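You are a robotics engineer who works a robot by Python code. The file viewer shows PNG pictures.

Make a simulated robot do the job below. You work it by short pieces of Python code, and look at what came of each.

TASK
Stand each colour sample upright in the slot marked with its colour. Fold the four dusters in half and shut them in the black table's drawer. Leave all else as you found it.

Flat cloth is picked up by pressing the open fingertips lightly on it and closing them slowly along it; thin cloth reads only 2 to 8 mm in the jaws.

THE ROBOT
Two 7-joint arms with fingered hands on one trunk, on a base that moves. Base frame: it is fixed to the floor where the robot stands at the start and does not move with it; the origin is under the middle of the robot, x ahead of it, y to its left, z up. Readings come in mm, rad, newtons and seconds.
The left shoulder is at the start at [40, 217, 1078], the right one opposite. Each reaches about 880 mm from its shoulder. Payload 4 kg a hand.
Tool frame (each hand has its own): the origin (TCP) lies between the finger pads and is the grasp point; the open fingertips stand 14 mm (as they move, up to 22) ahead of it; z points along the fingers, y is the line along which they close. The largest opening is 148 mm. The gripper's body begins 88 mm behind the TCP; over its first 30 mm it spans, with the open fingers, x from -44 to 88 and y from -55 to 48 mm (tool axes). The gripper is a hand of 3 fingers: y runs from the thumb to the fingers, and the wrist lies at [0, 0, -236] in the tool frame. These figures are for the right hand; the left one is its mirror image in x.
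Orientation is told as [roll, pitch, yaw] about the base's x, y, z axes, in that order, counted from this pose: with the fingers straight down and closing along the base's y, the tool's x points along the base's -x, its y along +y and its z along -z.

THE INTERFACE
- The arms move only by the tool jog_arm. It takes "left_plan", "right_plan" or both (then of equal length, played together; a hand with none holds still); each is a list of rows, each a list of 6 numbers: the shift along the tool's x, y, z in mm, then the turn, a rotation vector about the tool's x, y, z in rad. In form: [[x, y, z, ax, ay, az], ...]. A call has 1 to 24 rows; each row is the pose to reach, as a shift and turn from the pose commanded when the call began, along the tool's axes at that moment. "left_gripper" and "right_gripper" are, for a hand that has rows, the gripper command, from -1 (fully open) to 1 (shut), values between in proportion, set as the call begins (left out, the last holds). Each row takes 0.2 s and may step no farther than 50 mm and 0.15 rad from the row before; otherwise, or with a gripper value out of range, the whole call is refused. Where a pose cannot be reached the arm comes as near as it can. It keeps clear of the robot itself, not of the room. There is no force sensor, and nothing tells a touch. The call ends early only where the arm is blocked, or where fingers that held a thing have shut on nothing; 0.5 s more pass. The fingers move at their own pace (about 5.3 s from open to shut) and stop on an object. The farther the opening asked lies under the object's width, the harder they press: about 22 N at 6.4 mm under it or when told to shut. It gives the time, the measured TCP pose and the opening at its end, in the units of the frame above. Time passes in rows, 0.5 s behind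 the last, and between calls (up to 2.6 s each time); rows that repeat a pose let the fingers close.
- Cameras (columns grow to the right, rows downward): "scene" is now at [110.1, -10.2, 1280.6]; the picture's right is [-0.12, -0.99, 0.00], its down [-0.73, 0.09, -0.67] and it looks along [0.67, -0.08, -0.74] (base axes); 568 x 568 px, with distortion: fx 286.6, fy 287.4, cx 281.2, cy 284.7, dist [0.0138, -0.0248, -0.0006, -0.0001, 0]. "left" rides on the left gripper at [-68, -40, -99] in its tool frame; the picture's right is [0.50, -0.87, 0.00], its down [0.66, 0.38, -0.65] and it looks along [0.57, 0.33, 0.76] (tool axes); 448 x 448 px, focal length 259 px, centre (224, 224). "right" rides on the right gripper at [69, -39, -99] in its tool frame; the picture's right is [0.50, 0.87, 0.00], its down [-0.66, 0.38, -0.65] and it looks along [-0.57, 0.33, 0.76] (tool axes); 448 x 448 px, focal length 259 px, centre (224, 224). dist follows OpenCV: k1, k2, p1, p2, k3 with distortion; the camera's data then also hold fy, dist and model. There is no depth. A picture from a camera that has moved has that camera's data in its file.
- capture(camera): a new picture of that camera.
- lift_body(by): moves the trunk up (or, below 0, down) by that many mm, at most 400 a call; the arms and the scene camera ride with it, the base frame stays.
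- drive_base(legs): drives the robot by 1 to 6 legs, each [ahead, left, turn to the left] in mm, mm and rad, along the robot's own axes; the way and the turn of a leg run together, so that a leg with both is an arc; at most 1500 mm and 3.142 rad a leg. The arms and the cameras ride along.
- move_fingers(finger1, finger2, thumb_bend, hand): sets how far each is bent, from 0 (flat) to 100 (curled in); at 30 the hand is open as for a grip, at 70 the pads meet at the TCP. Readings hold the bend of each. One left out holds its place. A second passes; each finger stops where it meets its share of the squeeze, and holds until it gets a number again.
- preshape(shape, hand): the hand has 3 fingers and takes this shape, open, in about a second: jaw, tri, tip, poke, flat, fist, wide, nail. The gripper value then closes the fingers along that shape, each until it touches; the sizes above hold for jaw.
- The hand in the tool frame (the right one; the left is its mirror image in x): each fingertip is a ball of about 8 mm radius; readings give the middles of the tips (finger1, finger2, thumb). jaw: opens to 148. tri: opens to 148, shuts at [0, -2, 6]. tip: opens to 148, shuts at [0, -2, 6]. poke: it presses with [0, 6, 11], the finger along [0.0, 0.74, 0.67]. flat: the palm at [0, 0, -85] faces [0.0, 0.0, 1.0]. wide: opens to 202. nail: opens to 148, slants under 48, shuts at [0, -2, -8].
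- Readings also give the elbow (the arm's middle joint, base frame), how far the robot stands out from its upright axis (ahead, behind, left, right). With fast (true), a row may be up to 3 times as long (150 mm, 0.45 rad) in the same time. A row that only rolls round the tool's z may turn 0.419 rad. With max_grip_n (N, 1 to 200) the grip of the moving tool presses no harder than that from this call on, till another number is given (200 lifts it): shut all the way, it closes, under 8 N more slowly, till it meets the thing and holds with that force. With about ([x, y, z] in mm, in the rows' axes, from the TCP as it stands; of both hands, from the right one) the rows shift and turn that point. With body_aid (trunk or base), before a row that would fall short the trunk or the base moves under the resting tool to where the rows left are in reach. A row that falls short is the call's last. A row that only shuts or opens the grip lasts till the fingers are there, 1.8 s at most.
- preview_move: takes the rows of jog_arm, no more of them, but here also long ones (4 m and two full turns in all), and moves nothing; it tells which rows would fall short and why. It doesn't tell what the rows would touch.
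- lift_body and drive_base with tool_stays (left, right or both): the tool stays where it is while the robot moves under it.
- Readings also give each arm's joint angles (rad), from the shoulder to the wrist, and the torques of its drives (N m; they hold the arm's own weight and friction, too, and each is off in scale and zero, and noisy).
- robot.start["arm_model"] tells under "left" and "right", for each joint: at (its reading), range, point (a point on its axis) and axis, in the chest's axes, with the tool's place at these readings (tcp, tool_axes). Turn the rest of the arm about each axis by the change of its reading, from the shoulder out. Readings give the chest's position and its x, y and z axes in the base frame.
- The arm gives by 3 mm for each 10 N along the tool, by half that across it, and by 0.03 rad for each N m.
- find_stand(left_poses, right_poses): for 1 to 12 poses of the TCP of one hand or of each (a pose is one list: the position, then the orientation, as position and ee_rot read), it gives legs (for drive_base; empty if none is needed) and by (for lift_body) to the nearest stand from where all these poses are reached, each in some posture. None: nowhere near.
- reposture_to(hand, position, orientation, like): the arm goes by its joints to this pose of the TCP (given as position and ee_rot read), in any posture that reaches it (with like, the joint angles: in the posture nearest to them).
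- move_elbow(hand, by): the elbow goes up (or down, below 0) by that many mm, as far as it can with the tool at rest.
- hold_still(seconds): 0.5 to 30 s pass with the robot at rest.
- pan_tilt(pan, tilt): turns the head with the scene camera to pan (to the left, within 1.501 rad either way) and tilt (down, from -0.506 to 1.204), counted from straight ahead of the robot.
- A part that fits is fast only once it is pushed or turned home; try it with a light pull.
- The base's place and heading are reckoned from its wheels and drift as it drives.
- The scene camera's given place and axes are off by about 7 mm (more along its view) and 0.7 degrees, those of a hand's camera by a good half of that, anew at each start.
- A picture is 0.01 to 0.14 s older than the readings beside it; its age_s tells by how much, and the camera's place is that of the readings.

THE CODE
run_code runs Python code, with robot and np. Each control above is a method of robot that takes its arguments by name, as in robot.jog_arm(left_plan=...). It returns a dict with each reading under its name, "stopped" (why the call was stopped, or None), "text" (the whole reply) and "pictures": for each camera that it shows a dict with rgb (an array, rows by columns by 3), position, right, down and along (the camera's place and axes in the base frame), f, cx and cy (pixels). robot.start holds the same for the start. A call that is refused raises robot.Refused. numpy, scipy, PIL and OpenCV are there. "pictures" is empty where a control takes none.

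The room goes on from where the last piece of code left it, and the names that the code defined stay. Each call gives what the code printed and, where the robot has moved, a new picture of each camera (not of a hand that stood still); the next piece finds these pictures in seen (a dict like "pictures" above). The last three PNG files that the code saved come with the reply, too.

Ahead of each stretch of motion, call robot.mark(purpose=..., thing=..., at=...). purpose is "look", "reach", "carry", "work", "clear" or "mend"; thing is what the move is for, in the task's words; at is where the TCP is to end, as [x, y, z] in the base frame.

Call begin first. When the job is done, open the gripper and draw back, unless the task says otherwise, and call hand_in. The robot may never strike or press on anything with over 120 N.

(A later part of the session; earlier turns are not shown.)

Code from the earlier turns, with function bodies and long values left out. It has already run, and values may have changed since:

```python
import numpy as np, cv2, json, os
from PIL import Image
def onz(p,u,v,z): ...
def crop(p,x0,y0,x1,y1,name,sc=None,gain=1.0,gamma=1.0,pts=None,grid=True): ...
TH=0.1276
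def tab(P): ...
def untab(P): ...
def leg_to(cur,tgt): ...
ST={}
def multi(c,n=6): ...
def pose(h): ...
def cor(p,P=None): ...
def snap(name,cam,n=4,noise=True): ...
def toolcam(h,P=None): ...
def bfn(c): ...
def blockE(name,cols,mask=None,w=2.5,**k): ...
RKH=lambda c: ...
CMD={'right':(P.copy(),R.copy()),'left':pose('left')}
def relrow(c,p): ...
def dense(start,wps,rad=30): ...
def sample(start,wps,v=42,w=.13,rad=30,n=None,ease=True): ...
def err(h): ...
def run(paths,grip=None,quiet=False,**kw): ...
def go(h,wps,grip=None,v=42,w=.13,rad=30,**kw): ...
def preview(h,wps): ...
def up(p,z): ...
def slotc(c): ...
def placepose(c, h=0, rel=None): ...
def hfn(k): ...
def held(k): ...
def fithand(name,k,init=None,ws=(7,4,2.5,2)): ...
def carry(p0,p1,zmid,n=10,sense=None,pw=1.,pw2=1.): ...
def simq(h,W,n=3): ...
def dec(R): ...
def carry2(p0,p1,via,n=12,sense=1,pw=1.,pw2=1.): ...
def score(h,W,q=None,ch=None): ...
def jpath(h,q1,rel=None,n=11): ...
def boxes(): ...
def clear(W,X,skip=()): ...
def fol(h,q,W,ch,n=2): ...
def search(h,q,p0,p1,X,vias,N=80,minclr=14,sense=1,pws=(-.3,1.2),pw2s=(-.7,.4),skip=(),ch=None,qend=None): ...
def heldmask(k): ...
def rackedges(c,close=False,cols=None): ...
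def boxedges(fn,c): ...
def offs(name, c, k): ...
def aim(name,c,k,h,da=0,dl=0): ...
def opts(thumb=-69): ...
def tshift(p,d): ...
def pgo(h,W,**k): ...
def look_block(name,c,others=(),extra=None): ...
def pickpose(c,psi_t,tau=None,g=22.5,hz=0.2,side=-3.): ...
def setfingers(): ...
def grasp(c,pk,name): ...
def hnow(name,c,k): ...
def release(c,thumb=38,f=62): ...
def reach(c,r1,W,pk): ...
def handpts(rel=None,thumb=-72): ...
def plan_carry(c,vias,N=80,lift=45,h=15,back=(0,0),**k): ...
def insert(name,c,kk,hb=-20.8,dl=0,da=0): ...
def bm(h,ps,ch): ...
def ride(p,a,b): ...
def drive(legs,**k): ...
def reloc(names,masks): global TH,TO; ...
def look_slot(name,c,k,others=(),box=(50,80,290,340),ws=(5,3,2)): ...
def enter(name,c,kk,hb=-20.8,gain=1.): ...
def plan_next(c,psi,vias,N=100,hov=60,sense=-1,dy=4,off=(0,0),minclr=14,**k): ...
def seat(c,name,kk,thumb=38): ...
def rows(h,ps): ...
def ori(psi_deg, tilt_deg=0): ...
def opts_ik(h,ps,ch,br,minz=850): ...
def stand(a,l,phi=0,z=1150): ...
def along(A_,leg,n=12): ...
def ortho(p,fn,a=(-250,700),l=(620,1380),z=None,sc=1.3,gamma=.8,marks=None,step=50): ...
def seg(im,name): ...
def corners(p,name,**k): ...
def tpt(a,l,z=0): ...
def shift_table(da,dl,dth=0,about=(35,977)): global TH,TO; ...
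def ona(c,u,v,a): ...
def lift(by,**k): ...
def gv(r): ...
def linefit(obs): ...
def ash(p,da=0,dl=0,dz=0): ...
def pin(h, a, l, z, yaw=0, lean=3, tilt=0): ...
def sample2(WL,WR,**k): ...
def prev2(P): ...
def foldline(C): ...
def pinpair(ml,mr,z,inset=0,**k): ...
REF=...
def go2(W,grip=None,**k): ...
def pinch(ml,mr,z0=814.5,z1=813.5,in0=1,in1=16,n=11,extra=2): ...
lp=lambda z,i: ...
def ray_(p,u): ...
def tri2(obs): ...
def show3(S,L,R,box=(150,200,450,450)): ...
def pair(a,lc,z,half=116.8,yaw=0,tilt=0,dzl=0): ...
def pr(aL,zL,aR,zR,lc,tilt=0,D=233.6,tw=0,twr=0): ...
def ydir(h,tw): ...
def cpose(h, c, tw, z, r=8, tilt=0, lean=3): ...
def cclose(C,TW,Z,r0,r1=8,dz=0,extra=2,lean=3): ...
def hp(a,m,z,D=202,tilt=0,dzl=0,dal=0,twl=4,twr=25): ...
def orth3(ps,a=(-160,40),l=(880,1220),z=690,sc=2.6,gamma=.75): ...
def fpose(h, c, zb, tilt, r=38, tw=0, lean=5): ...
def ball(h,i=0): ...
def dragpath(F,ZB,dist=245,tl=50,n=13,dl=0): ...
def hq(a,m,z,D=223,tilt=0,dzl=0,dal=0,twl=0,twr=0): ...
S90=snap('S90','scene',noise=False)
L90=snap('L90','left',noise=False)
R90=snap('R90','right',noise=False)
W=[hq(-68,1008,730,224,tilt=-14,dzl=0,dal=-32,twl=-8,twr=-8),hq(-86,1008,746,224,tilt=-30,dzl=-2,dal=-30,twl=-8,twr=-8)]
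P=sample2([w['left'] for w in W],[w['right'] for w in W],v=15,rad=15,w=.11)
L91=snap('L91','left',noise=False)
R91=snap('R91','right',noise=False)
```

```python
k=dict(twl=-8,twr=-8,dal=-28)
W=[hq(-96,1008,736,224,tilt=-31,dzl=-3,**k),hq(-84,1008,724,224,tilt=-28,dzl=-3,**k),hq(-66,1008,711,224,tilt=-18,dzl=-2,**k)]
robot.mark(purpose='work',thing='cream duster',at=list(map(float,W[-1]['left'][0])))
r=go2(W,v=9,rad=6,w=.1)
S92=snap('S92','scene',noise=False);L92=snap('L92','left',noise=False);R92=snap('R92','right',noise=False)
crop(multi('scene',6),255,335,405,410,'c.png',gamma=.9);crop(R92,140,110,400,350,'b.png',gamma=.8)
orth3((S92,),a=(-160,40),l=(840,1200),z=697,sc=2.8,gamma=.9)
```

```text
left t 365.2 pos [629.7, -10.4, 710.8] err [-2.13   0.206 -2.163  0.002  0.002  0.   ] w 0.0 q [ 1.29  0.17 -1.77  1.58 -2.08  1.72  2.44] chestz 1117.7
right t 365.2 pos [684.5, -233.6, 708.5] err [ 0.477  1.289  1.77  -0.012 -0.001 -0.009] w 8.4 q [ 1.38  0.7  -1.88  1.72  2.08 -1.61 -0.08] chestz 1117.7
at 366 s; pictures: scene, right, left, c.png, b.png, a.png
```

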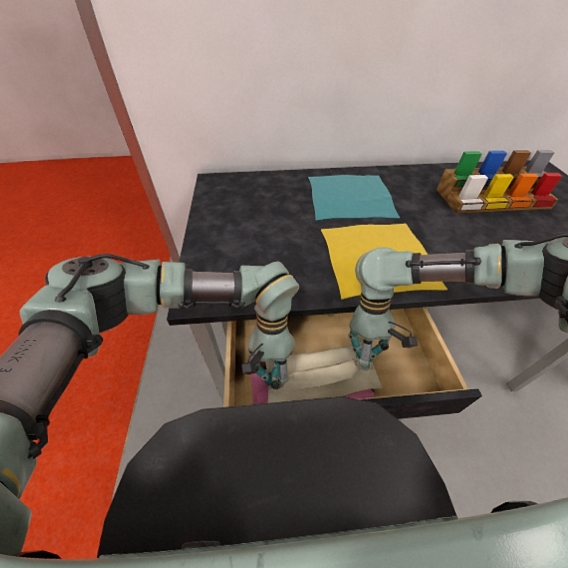

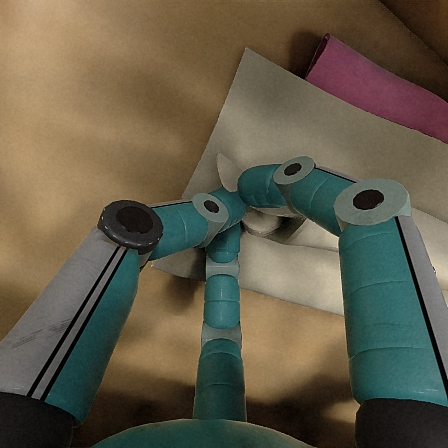

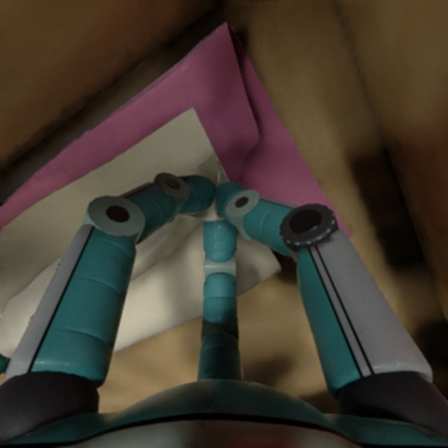

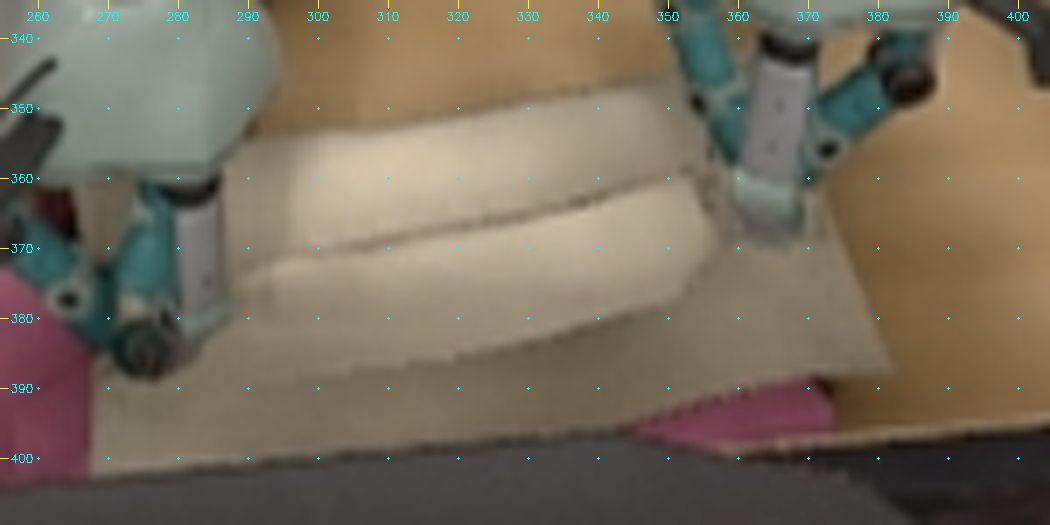

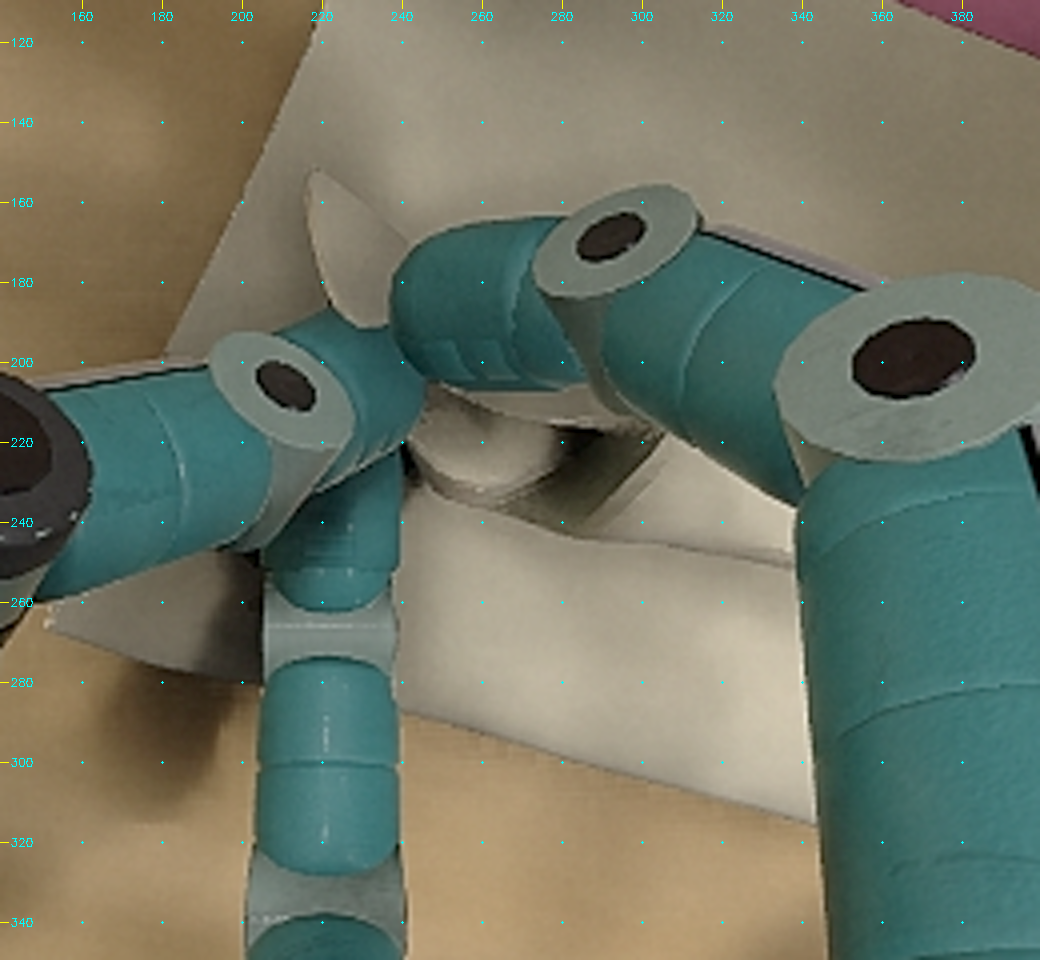

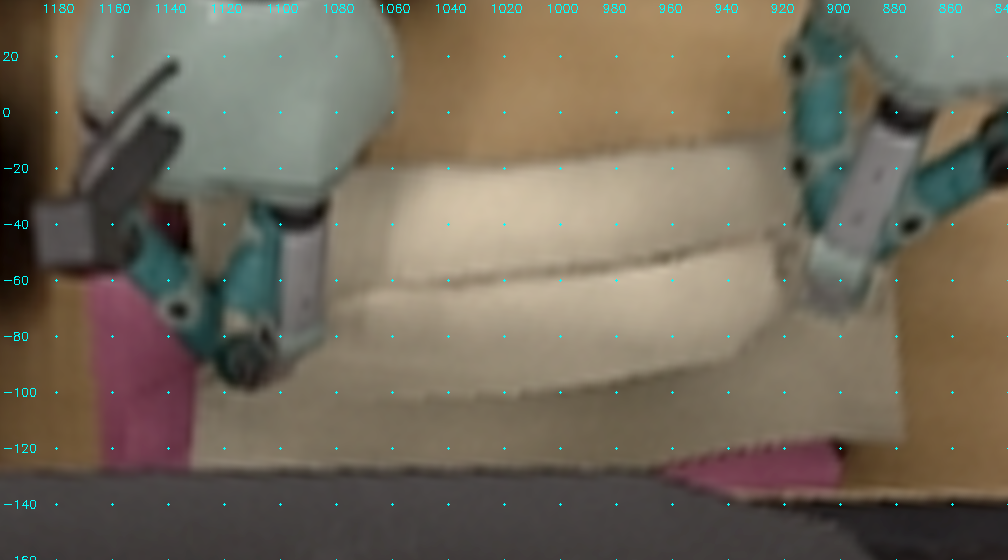

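```python
cl=np.array([-79,1118.5]);cr=np.array([-51,897.5]);ZL,ZR=703,703.5
robot.mark(purpose='work',thing='cream duster',at=list(map(float,cpose('left',cl,0,ZL)[0])))
W=[{'left':cpose('left',cl,0,ZL+3,8,tilt=-6,lean=4),'right':cpose('right',cr,0,ZR+3,8,tilt=-6,lean=4)},{'left':cpose('left',cl,0,ZL,8,lean=5),'right':cpose('right',cr,0,ZR,8,lean=5)}]
r=go2(W,v=6,w=.1,rad=2)
print(ball('left'),ball('left',1),ball('right'),ball('right',1))
```

```text
left t 367.2 pos [627.9, -11.8, 707.8] err [-2.349  0.209 -5.313 -0.     0.002  0.001] w 0.0 q [ 1.32  0.16 -1.86  1.84 -2.41  1.7   2.8 ] chestz 1117.7
right t 367.2 pos [683.2, -232.7, 702.4] err [ 1.326  1.442  0.502 -0.014 -0.005 -0.002] w 8.2 q [ 1.35  0.78 -1.9   2.02  1.62 -1.53  0.22] chestz 1117.7
[ -90.339 1115.059  699.91 ] [ -71.65  1114.599  705.028] [-66.734 904.894 699.227] [-39.63  903.252 699.287]
at 367 s; pictures: scene, right, left
```

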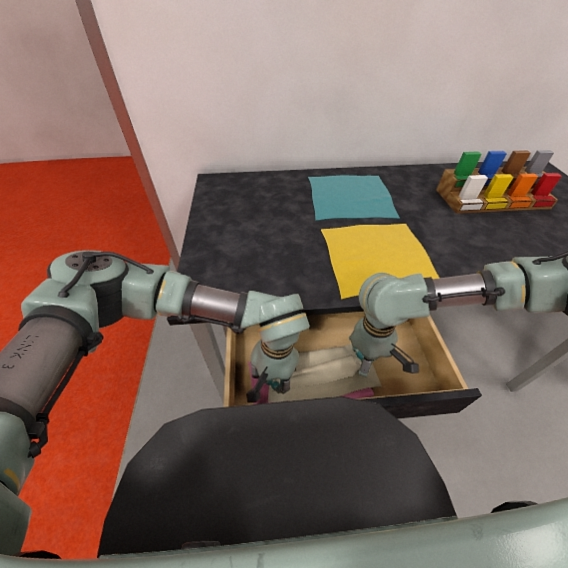

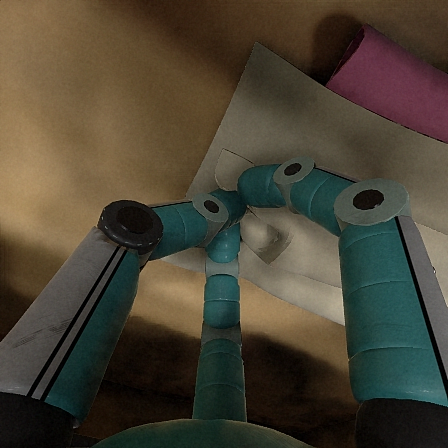

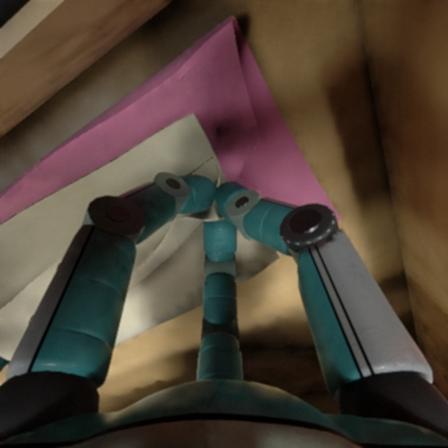

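```python
n=12;P={'left':[],'right':[]}
for i in range(1,n+1):
    rl=min(32,8+2.8*i);rr=min(40,11+2.8*i);tl_=(rl-8)/24;tr_=(rr-11)/29
    P['left'].append(cpose('left',cl+[-11*tl_,3*tl_],0,ZL+1*tl_,rl,lean=5))
    P['right'].append(cpose('right',cr+[-16*tr_,-2*tr_],0,ZR+1.5*min(1,3*tr_),rr,lean=5))
for h in P: P[h]+=[P[h][-1]]+[(P[h][-1][0]+[0,0,dz],P[h][-1][1]) for dz in (8,24,42)]
r=run(P,grip={'left':gv(32),'right':gv(40)})
S93=snap('S93','scene',noise=False);L93=snap('L93','left',noise=False);R93=snap('R93','right',noise=False)
orth3((S93,L93,R93),a=(-160,40),l=(840,1200),z=697,sc=2.5,gamma=.9)
```

```text
left t 371.0 pos [615.3, 2.1, 748.6] err [-2.233  0.166 -2.051  0.002  0.     0.001] w 48.5 q [ 1.4   0.2  -1.83  1.97 -2.37  1.76  2.84] chestz 1116.9
right t 371.0 pos [669.7, -253.6, 746.0] err [ 1.183  0.326  1.899 -0.012 -0.003 -0.004] w 63.6 q [ 1.45  0.87 -1.91  2.15  1.71 -1.59  0.25] chestz 1116.9
at 371 s; pictures: scene, right, left, a.png
```

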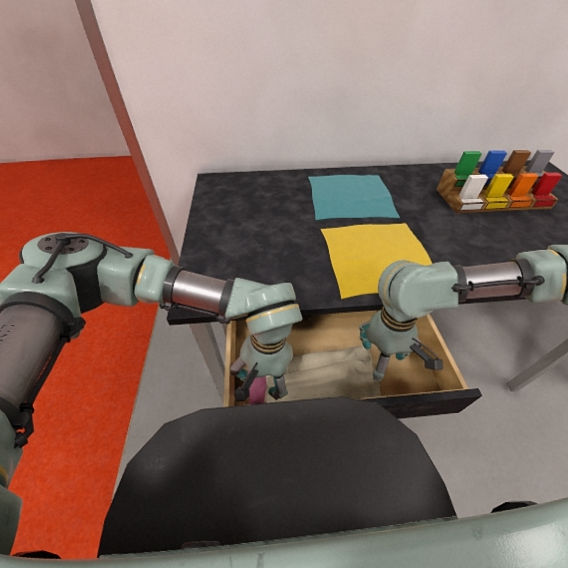

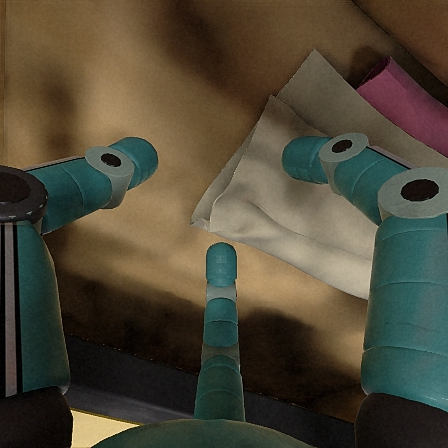

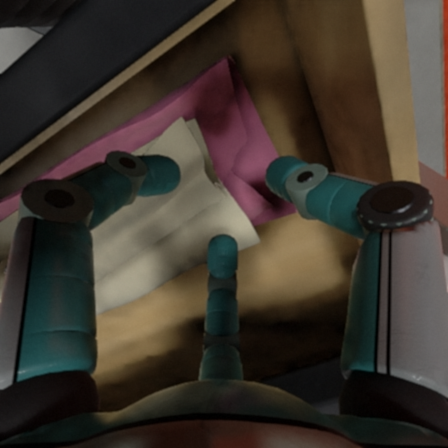

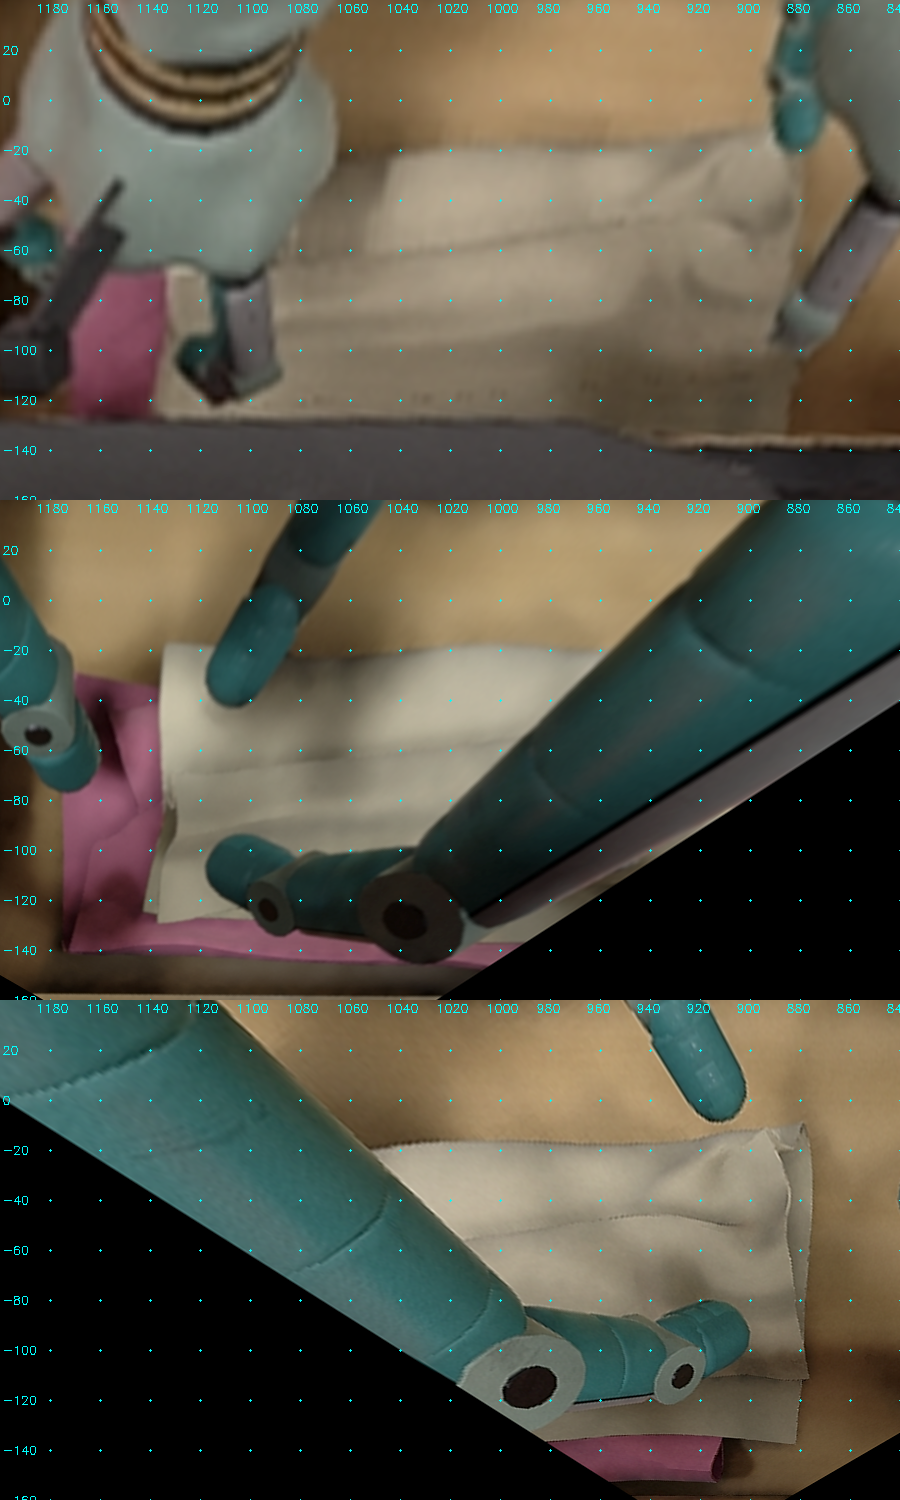

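```python
dl=272
Yc={'left':(101,926),'right':(104,706)}
W=[{h:(CMD[h][0]+[0,0,85],CMD[h][1]) for h in CMD},{h:cpose(h,(Yc[h][0]-10,Yc[h][1]+dl),0,872,38) for h in CMD}]
robot.mark(purpose='reach',thing='yellow duster',at=list(map(float,cpose('left',Yc['left'],0,872,38)[0])))
r=go2(W,grip=gv(38),v=38,rad=40)
S94=snap('S94','scene',noise=False)
cur=np.array(ST['robot x, y, heading'],float);print(cur,tab([cur[0],cur[1],0]),TH)
tg=untab([-462,850,0]);leg=leg_to(cur,[tg[0],tg[1],TH]);print(leg)
r=drive([leg]);REF+=1
S95=snap('S95','scene',noise=False);L95=snap('L95','left',noise=False);R95=snap('R95','right',noise=False)
ortho(S94,'b.png',a=(-160,40),l=(840,1200),z=697,sc=2.8,step=20)
ortho(S95,'a.png',a=(-50,700),l=(600,1380),sc=1.3)
```

```text
left t 374.1 pos [785.6, 102.0, 874.6] err [-2.396  0.713 -2.455  0.004  0.002  0.001] w 60.0 q [ 1.68  0.35 -1.76  1.49 -2.04  1.78  2.14] chestz 1116.8
right t 374.1 pos [819.6, -152.7, 871.2] err [ 1.488 -0.398  1.008 -0.014 -0.    -0.003] w 58.8 q [ 1.68  0.52 -1.78  1.55  2.18 -1.75 -0.02] chestz 1116.8
[252.7   -55.1     0.117] [-459.038 1122.272    0.   ] 0.11749614286843528
[-2.8940496892378267, -272.2731425494888, 0.0004961428684352731]
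robot [283.9, -321.1, 0.116] t 376.5
at 377 s; pictures: scene, right, left, b.png, a.png
```

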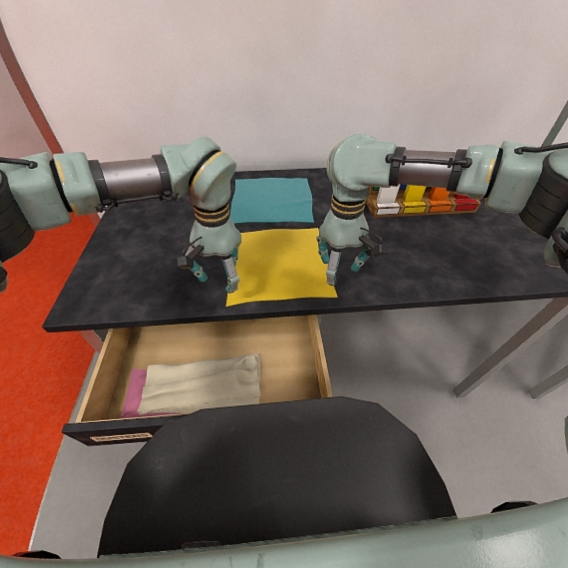

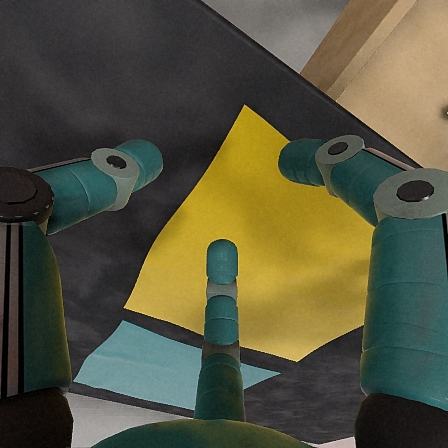

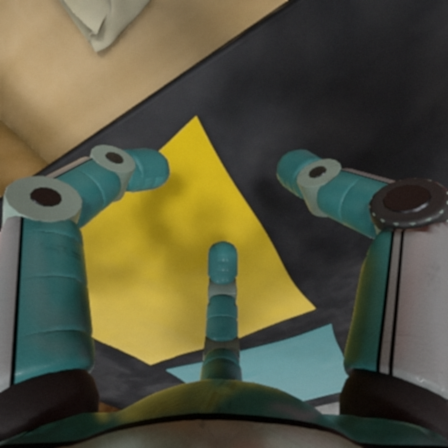

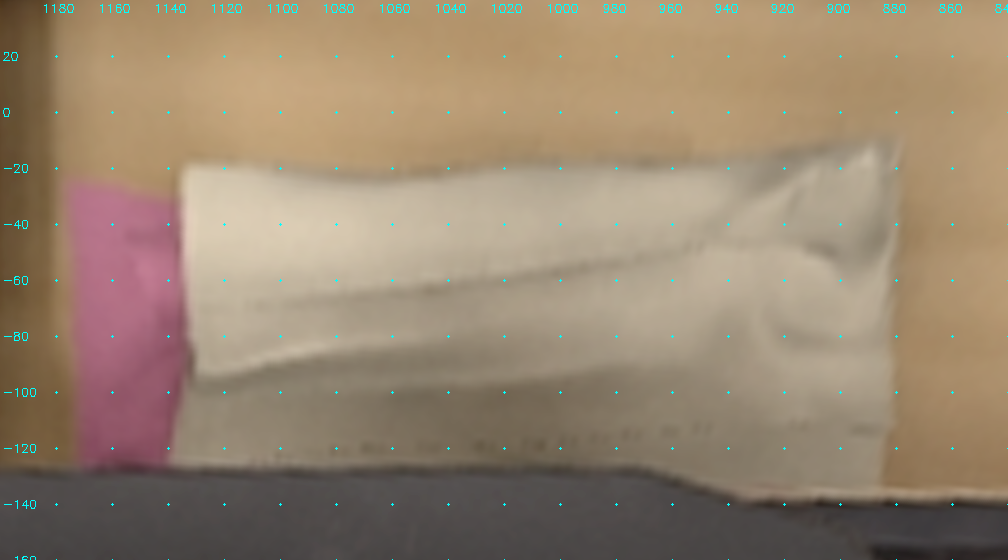

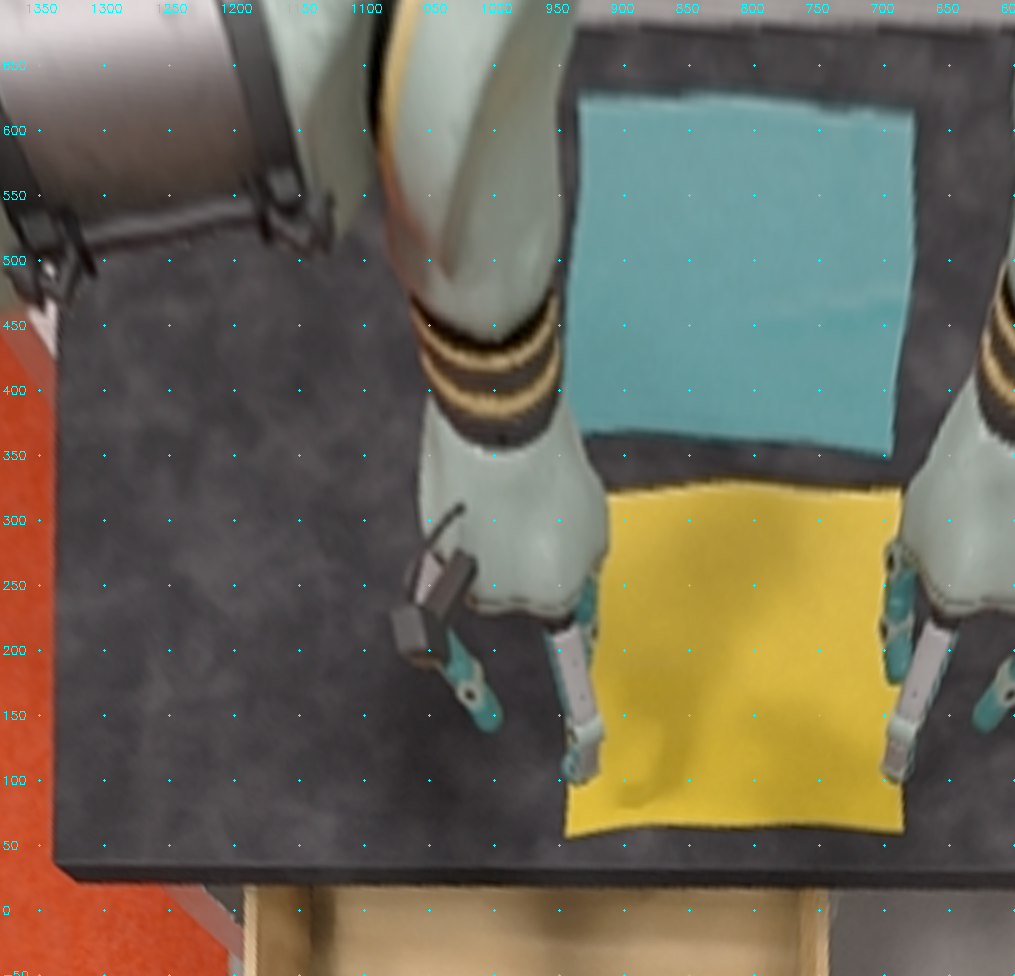

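```python
print('L',[tab(onz(cor(L95),*u,802)).round(1).tolist() for u in [(196,114.5),(315.5,309),(152,365)]])
print('R',[tab(onz(cor(R95),*u,802)).round(1).tolist() for u in [(245,104.5),(123.5,307),(300,362)]])
orth3((L95,R95),a=(20,200),l=(640,1000),z=802,sc=2.8,gamma=1)
print(ball('left'),ball('right'))
```

```text
L [[58.4, 949.1, 802.0], [322.1, 946.6, 802.0], [326.5, 689.3, 802.0]]
R [[62.2, 686.4, 802.0], [323.1, 686.5, 802.0], [319.3, 951.0, 802.0]]
[ 53.849 927.472 867.541] [ 57.361 706.975 864.824]
at 377 s; pictures: a.png
```

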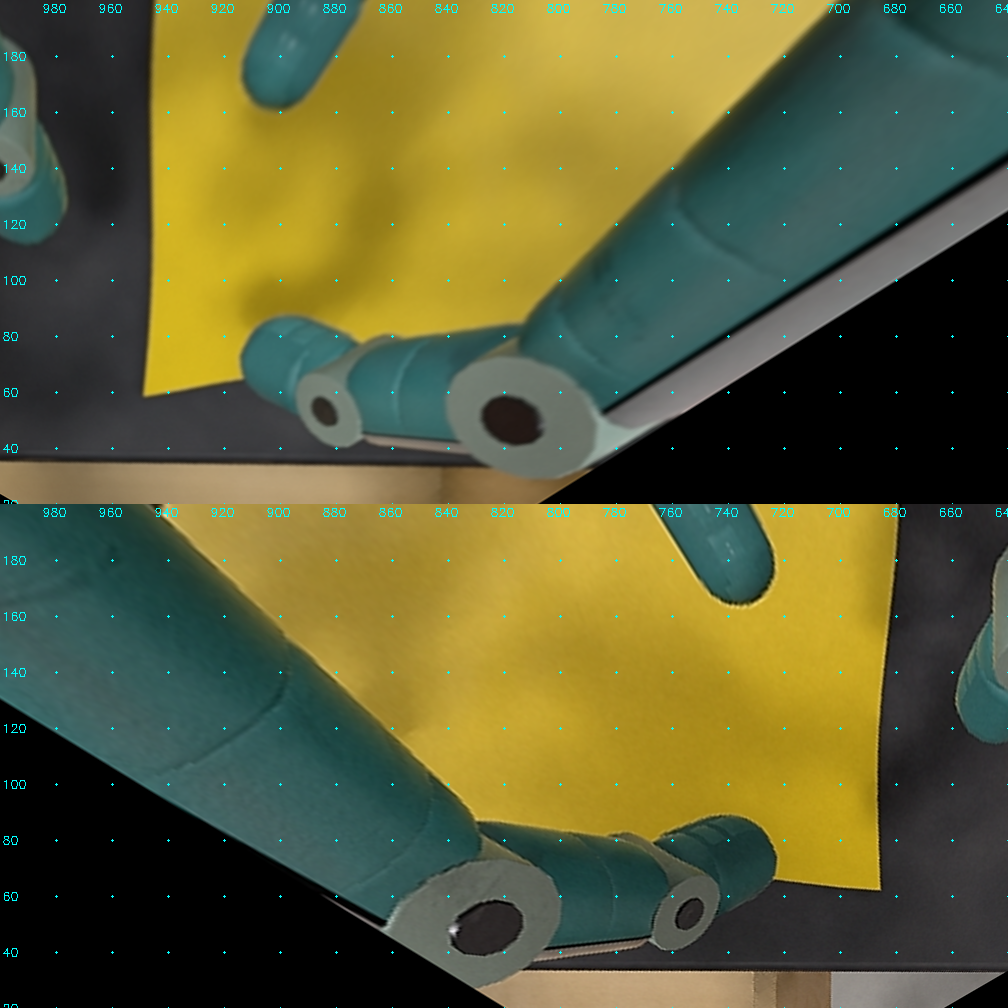

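```python
C={'left':(106,926),'right':(108.5,705)};TW={'left':0,'right':0};Z={'left':810.7,'right':811.5}
robot.mark(purpose='reach',thing='yellow duster',at=list(map(float,cpose('left',C['left'],0,811,38)[0])))
P={h:[cpose(h,(C[h][0]-dx,C[h][1]),0,Z[h]+dz,38,lean=2.5) for dx,dz in ((10,48),(5,30),(1,16),(0,8),(0,3),(0,0))] for h in C}
r=run(P);print(ball('left'),ball('left',1),ball('right'),ball('right',1))
robot.mark(purpose='work',thing='yellow duster',at=list(map(float,cpose('left',C['left'],0,811)[0])))
cclose(C,TW,Z,38,8,dz=-.5,extra=2,lean=2.5)
S96=snap('S96','scene',noise=False);L96=snap('L96','left',noise=False);R96=snap('R96','right',noise=False)
crop(L96,110,90,340,310,'a.png');crop(R96,110,90,340,310,'b.png')
```

```text
left t 378.3 pos [832.2, -165.7, 816.4] err [-2.499 -0.03  -5.681  0.     0.005  0.001] w 60.7 q [ 1.56  0.31 -1.77  1.38 -2.08  1.68  2.12] chestz 1116.9
right t 378.3 pos [865.7, -419.7, 815.6] err [ 1.505  1.867 -4.162 -0.02  -0.002 -0.004] w 60.2 q [ 1.56  0.5  -1.76  1.44  2.07 -1.67 -0.12] chestz 1116.9
[ 70.511 925.453 810.791] [136.215 926.224 810.455] [ 74.622 706.756 810.088] [138.325 706.531 809.728]
left t 381.8 pos [833.6, -180.3, 812.4] err [-2.82  -0.228 -2.824  0.003  0.002  0.001] w 4.8 q [ 1.56  0.28 -1.77  1.35 -2.08  1.69  2.13] chestz 1116.8
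right t 381.8 pos [863.6, -404.9, 811.4] err [ 1.856  1.958 -1.118 -0.016 -0.002 -0.004] w 5.0 q [ 1.55  0.46 -1.76  1.43  2.06 -1.67 -0.09] chestz 1116.8
left [103.18  929.839 812.4  ] [[-5.9, 1.8, -2.1], [6.3, 0.6, -1.2], [-0.5, 19.5, -8.6]] [73.0, 73.0, 100.0]
right [106.644 703.271 811.4  ] [[8.8, 4.3, -1.1], [-5.6, 1.3, -2.3], [-0.6, 18.5, -4.7]] [72.0, 73.0, 92.0]
at 382 s; pictures: scene, right, left, a.png, b.png
```

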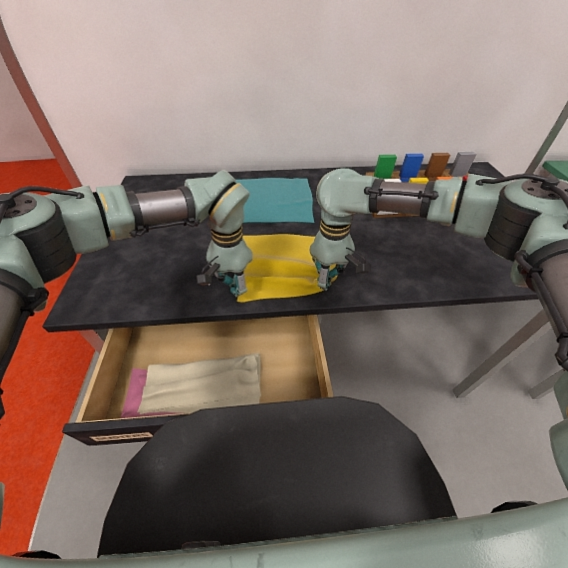

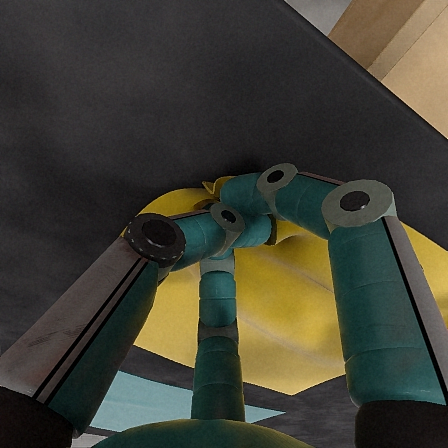

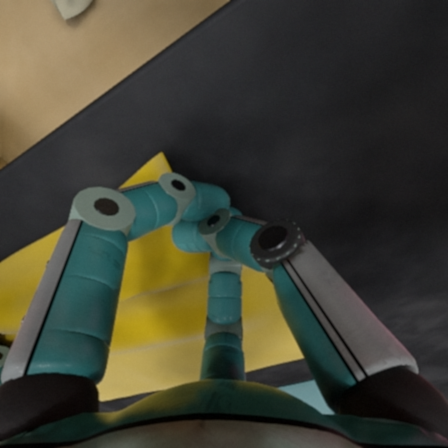

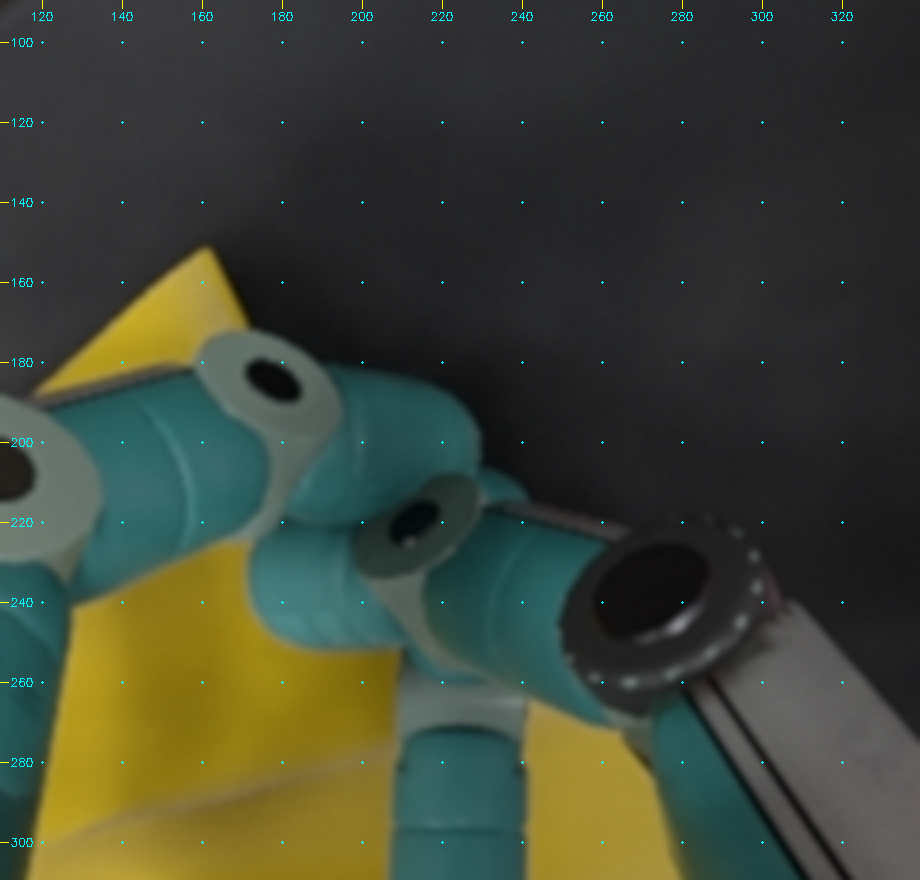

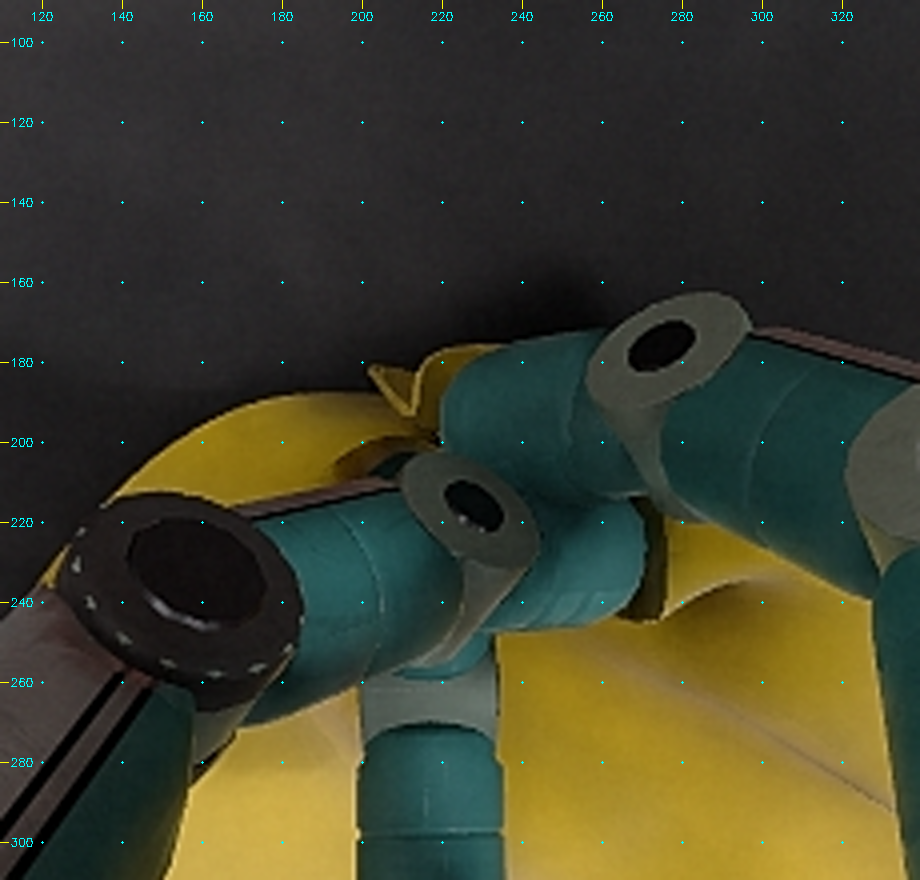

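```python
W=[{h:cpose(h,(C[h][0],C[h][1]),0,Z[h]+28,8,lean=2.5) for h in C}]
robot.mark(purpose='carry',thing='yellow duster',at=list(map(float,W[-1]['left'][0])))
r=go2(W,v=10)
S97=snap('S97','scene',noise=False);L97=snap('L97','left',noise=False);R97=snap('R97','right',noise=False)
print(ST['left_fingertips'],ST['right_fingertips'])
crop(S97,190,220,380,320,'a.png')
```

```text
STOPPED: stopped in row 4 (left hand): the held thing left the tool; the commanded pose is now the measured one
time: 383.3
left_position: [834.0, -180.1, 840.7]
left_ee_rot: [-0.047, 0.0, -3.025]
left_grip_width: 0.0
left_shape: jaw
left_bend: [68.0, 68.0, 73.0]
left_fingertips: [[-10.0, 3.7, 8.4], [9.5, 4.9, 6.6], [-0.3, -3.8, 5.5]]
left_joint angles: [1.607, 0.283, -1.761, 1.37, -2.058, 1.73, 2.119]
left_joint torques: [25.41, 0.22, 8.41, -0.18, -0.16, 0.15, -0.1]
left_elbow: [647.0, 15.0, 1125.0]
right_position: [864.0, -405.7, 838.3]
right_ee_rot: [-0.03, 0.0, 0.12]
right_grip_width: 3.4
right_shape: jaw
right_bend: [73.0, 74.0, 91.0]
right_fingertips: [[7.5, 2.3, -2.0], [-5.7, 0.2, -2.1], [0.2, 17.9, -5.8]]
right_joint angles: [1.604, 0.471, -1.761, 1.452, 2.122, -1.709, -0.073]
right_joint torques: [21.28, 0.54, 6.28, 0.07, 0.03, -0.15, 0.29]
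right_elbow: [705.0, -629.0, 1123.0]
left joints allow a turn about the tool's z of: [5.061, -1.222]
right joints allow a turn about the tool's z of: [3.491, -3.142]
trunk travel left (down, up): [-288.0, 218.0]
robot x, y, heading: [283.9, -321.0, 0.116]
stands out: [620.0, 280.0, 360.0, 430.0]
chest position: [291.9, -320.4, 1116.8]
chest axes: [[0.9927, 0.1203, -0.0055], [-0.1203, 0.9927, 0.0004], [0.0055, 0.0003, 1.0]]
head pan, tilt: [-0.098, 0.85]
stopped in row 4 (left hand): the held thing left the tool; the commanded pose is now the measured one
[[-10.0, 3.7, 8.4], [9.5, 4.9, 6.6], [-0.3, -3.8, 5.5]] [[7.5, 2.3, -2.0], [-5.7, 0.2, -2.1], [0.2, 17.9, -5.8]]
at 384 s; pictures: scene, right, left, a.png
```

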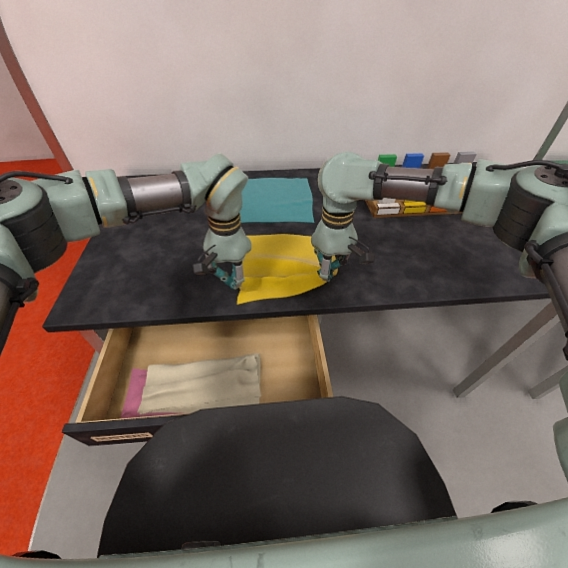

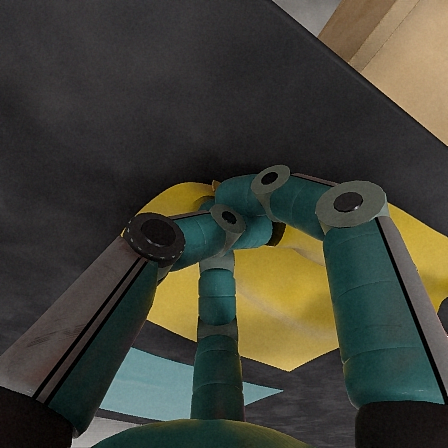

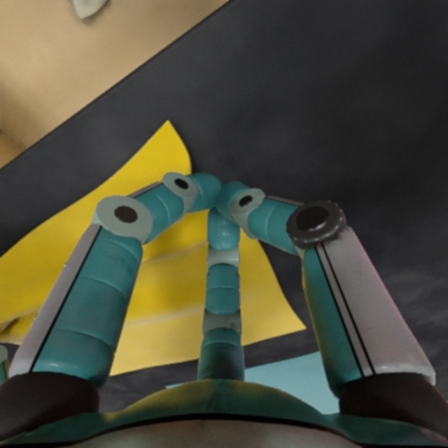

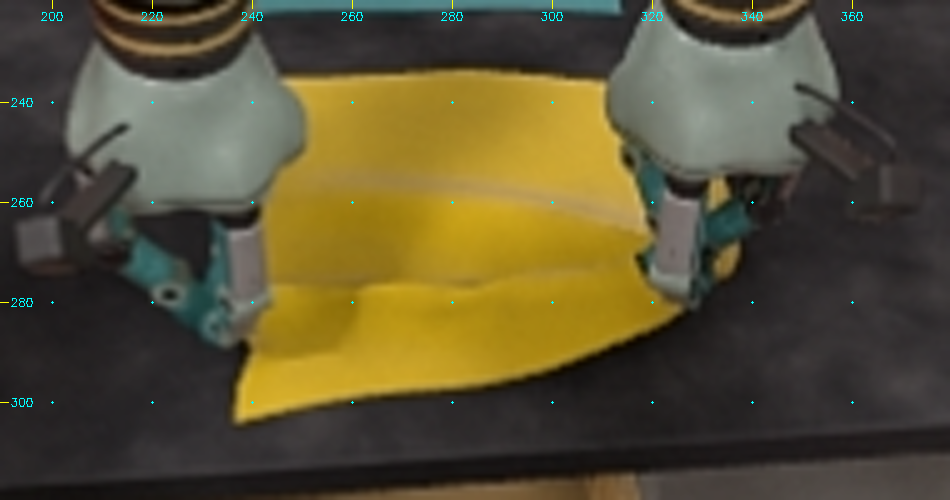

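```python
ims=[]
for p in (S97,L97):
    ortho(p,'a.png',a=(30,230),l=(800,1000),sc=4,step=20,gamma=1.2);ims.append(np.array(Image.open('a.png')))
Image.fromarray(np.hstack(ims)).save('a.png')
crop(multi('right',8),130,140,330,320,'b.png')
```

```text
at 384 s; pictures: a.png, b.png
```

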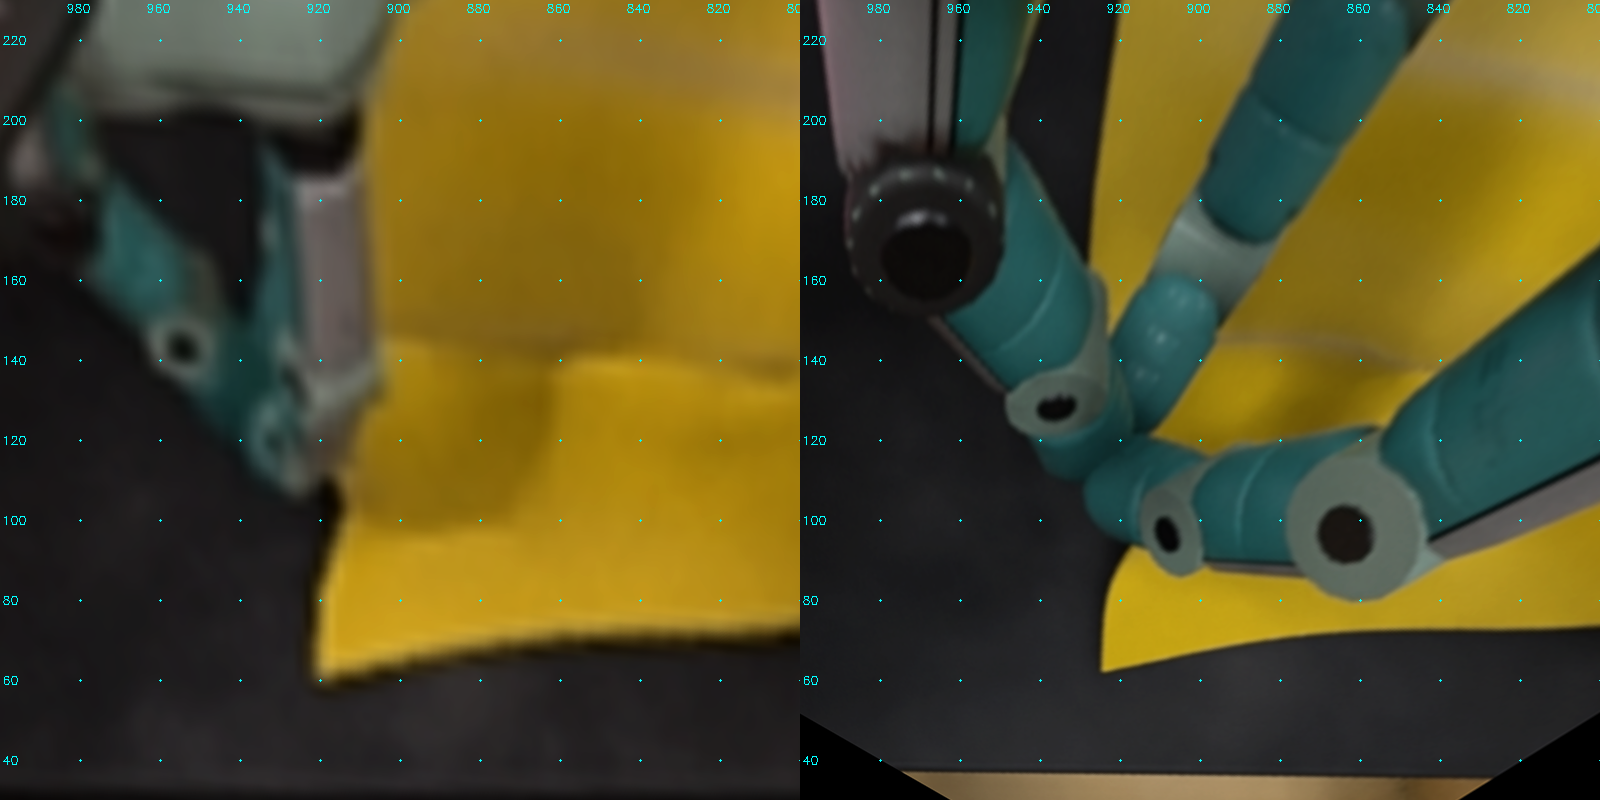

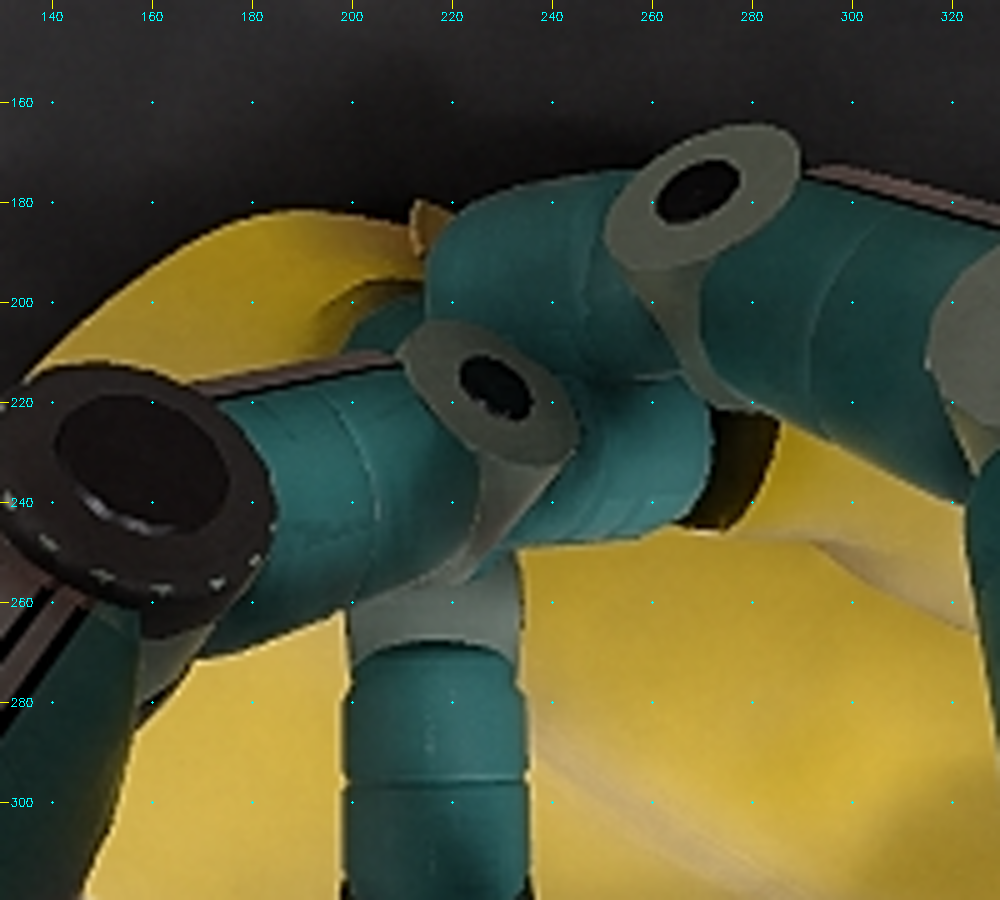

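```python
h='left';cL=(110,898)
robot.mark(purpose='mend',thing='yellow duster',at=list(map(float,cpose(h,cL,0,811,38)[0])))
P=[cpose(h,(106+4*t,924-26*t),0,z,r,lean=2.5) for t,z,r in [(.05,838,9),(.15,838,12),(.3,838,15),(.45,837,18),(.6,836,21),(.75,835,24),(.9,833,27),(1,831,30),(1,829,33),(1,826,36),(1,822,38),(1,817,38),(1,813,38),(1,810.7,38)]]
r=run({h:P},grip={h:gv(38)});print(ball('left'),ball('left',1))
L98=snap('L98','left',noise=False)
robot.mark(purpose='work',thing='yellow duster',at=list(map(float,cpose(h,cL,0,811,20)[0])))
cclose({h:cL},{h:0},{h:810.7},38,20,dz=0,extra=0,lean=2.5)
L99=snap('L99','left',noise=False)
crop(L98,110,90,340,310,'a.png');crop(L99,110,90,340,310,'b.png')
```

```text
left t 387.0 pos [842.4, -193.4, 816.3] err [ 0.383  0.678 -5.612 -0.004 -0.002  0.001] w 61.0 q [ 1.56  0.23 -1.76  1.29 -2.07  1.69  2.11] chestz 1116.9
[ 77.357 897.918 811.246] [142.957 897.659 811.107]
left t 389.1 pos [843.3, -200.7, 811.8] err [ 0.421 -0.777 -1.437  0.003  0.002 -0.001] w 19.7 q [ 1.55  0.21 -1.77  1.28 -2.08  1.69  2.12] chestz 1116.8
left [110.421 908.443 811.8  ] [[-12.3, 7.8, 1.0], [8.8, 6.3, 1.9], [0.6, -7.3, 3.4]] [69.0, 70.0, 68.0]
at 390 s; pictures: scene, left, a.png, b.png
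```

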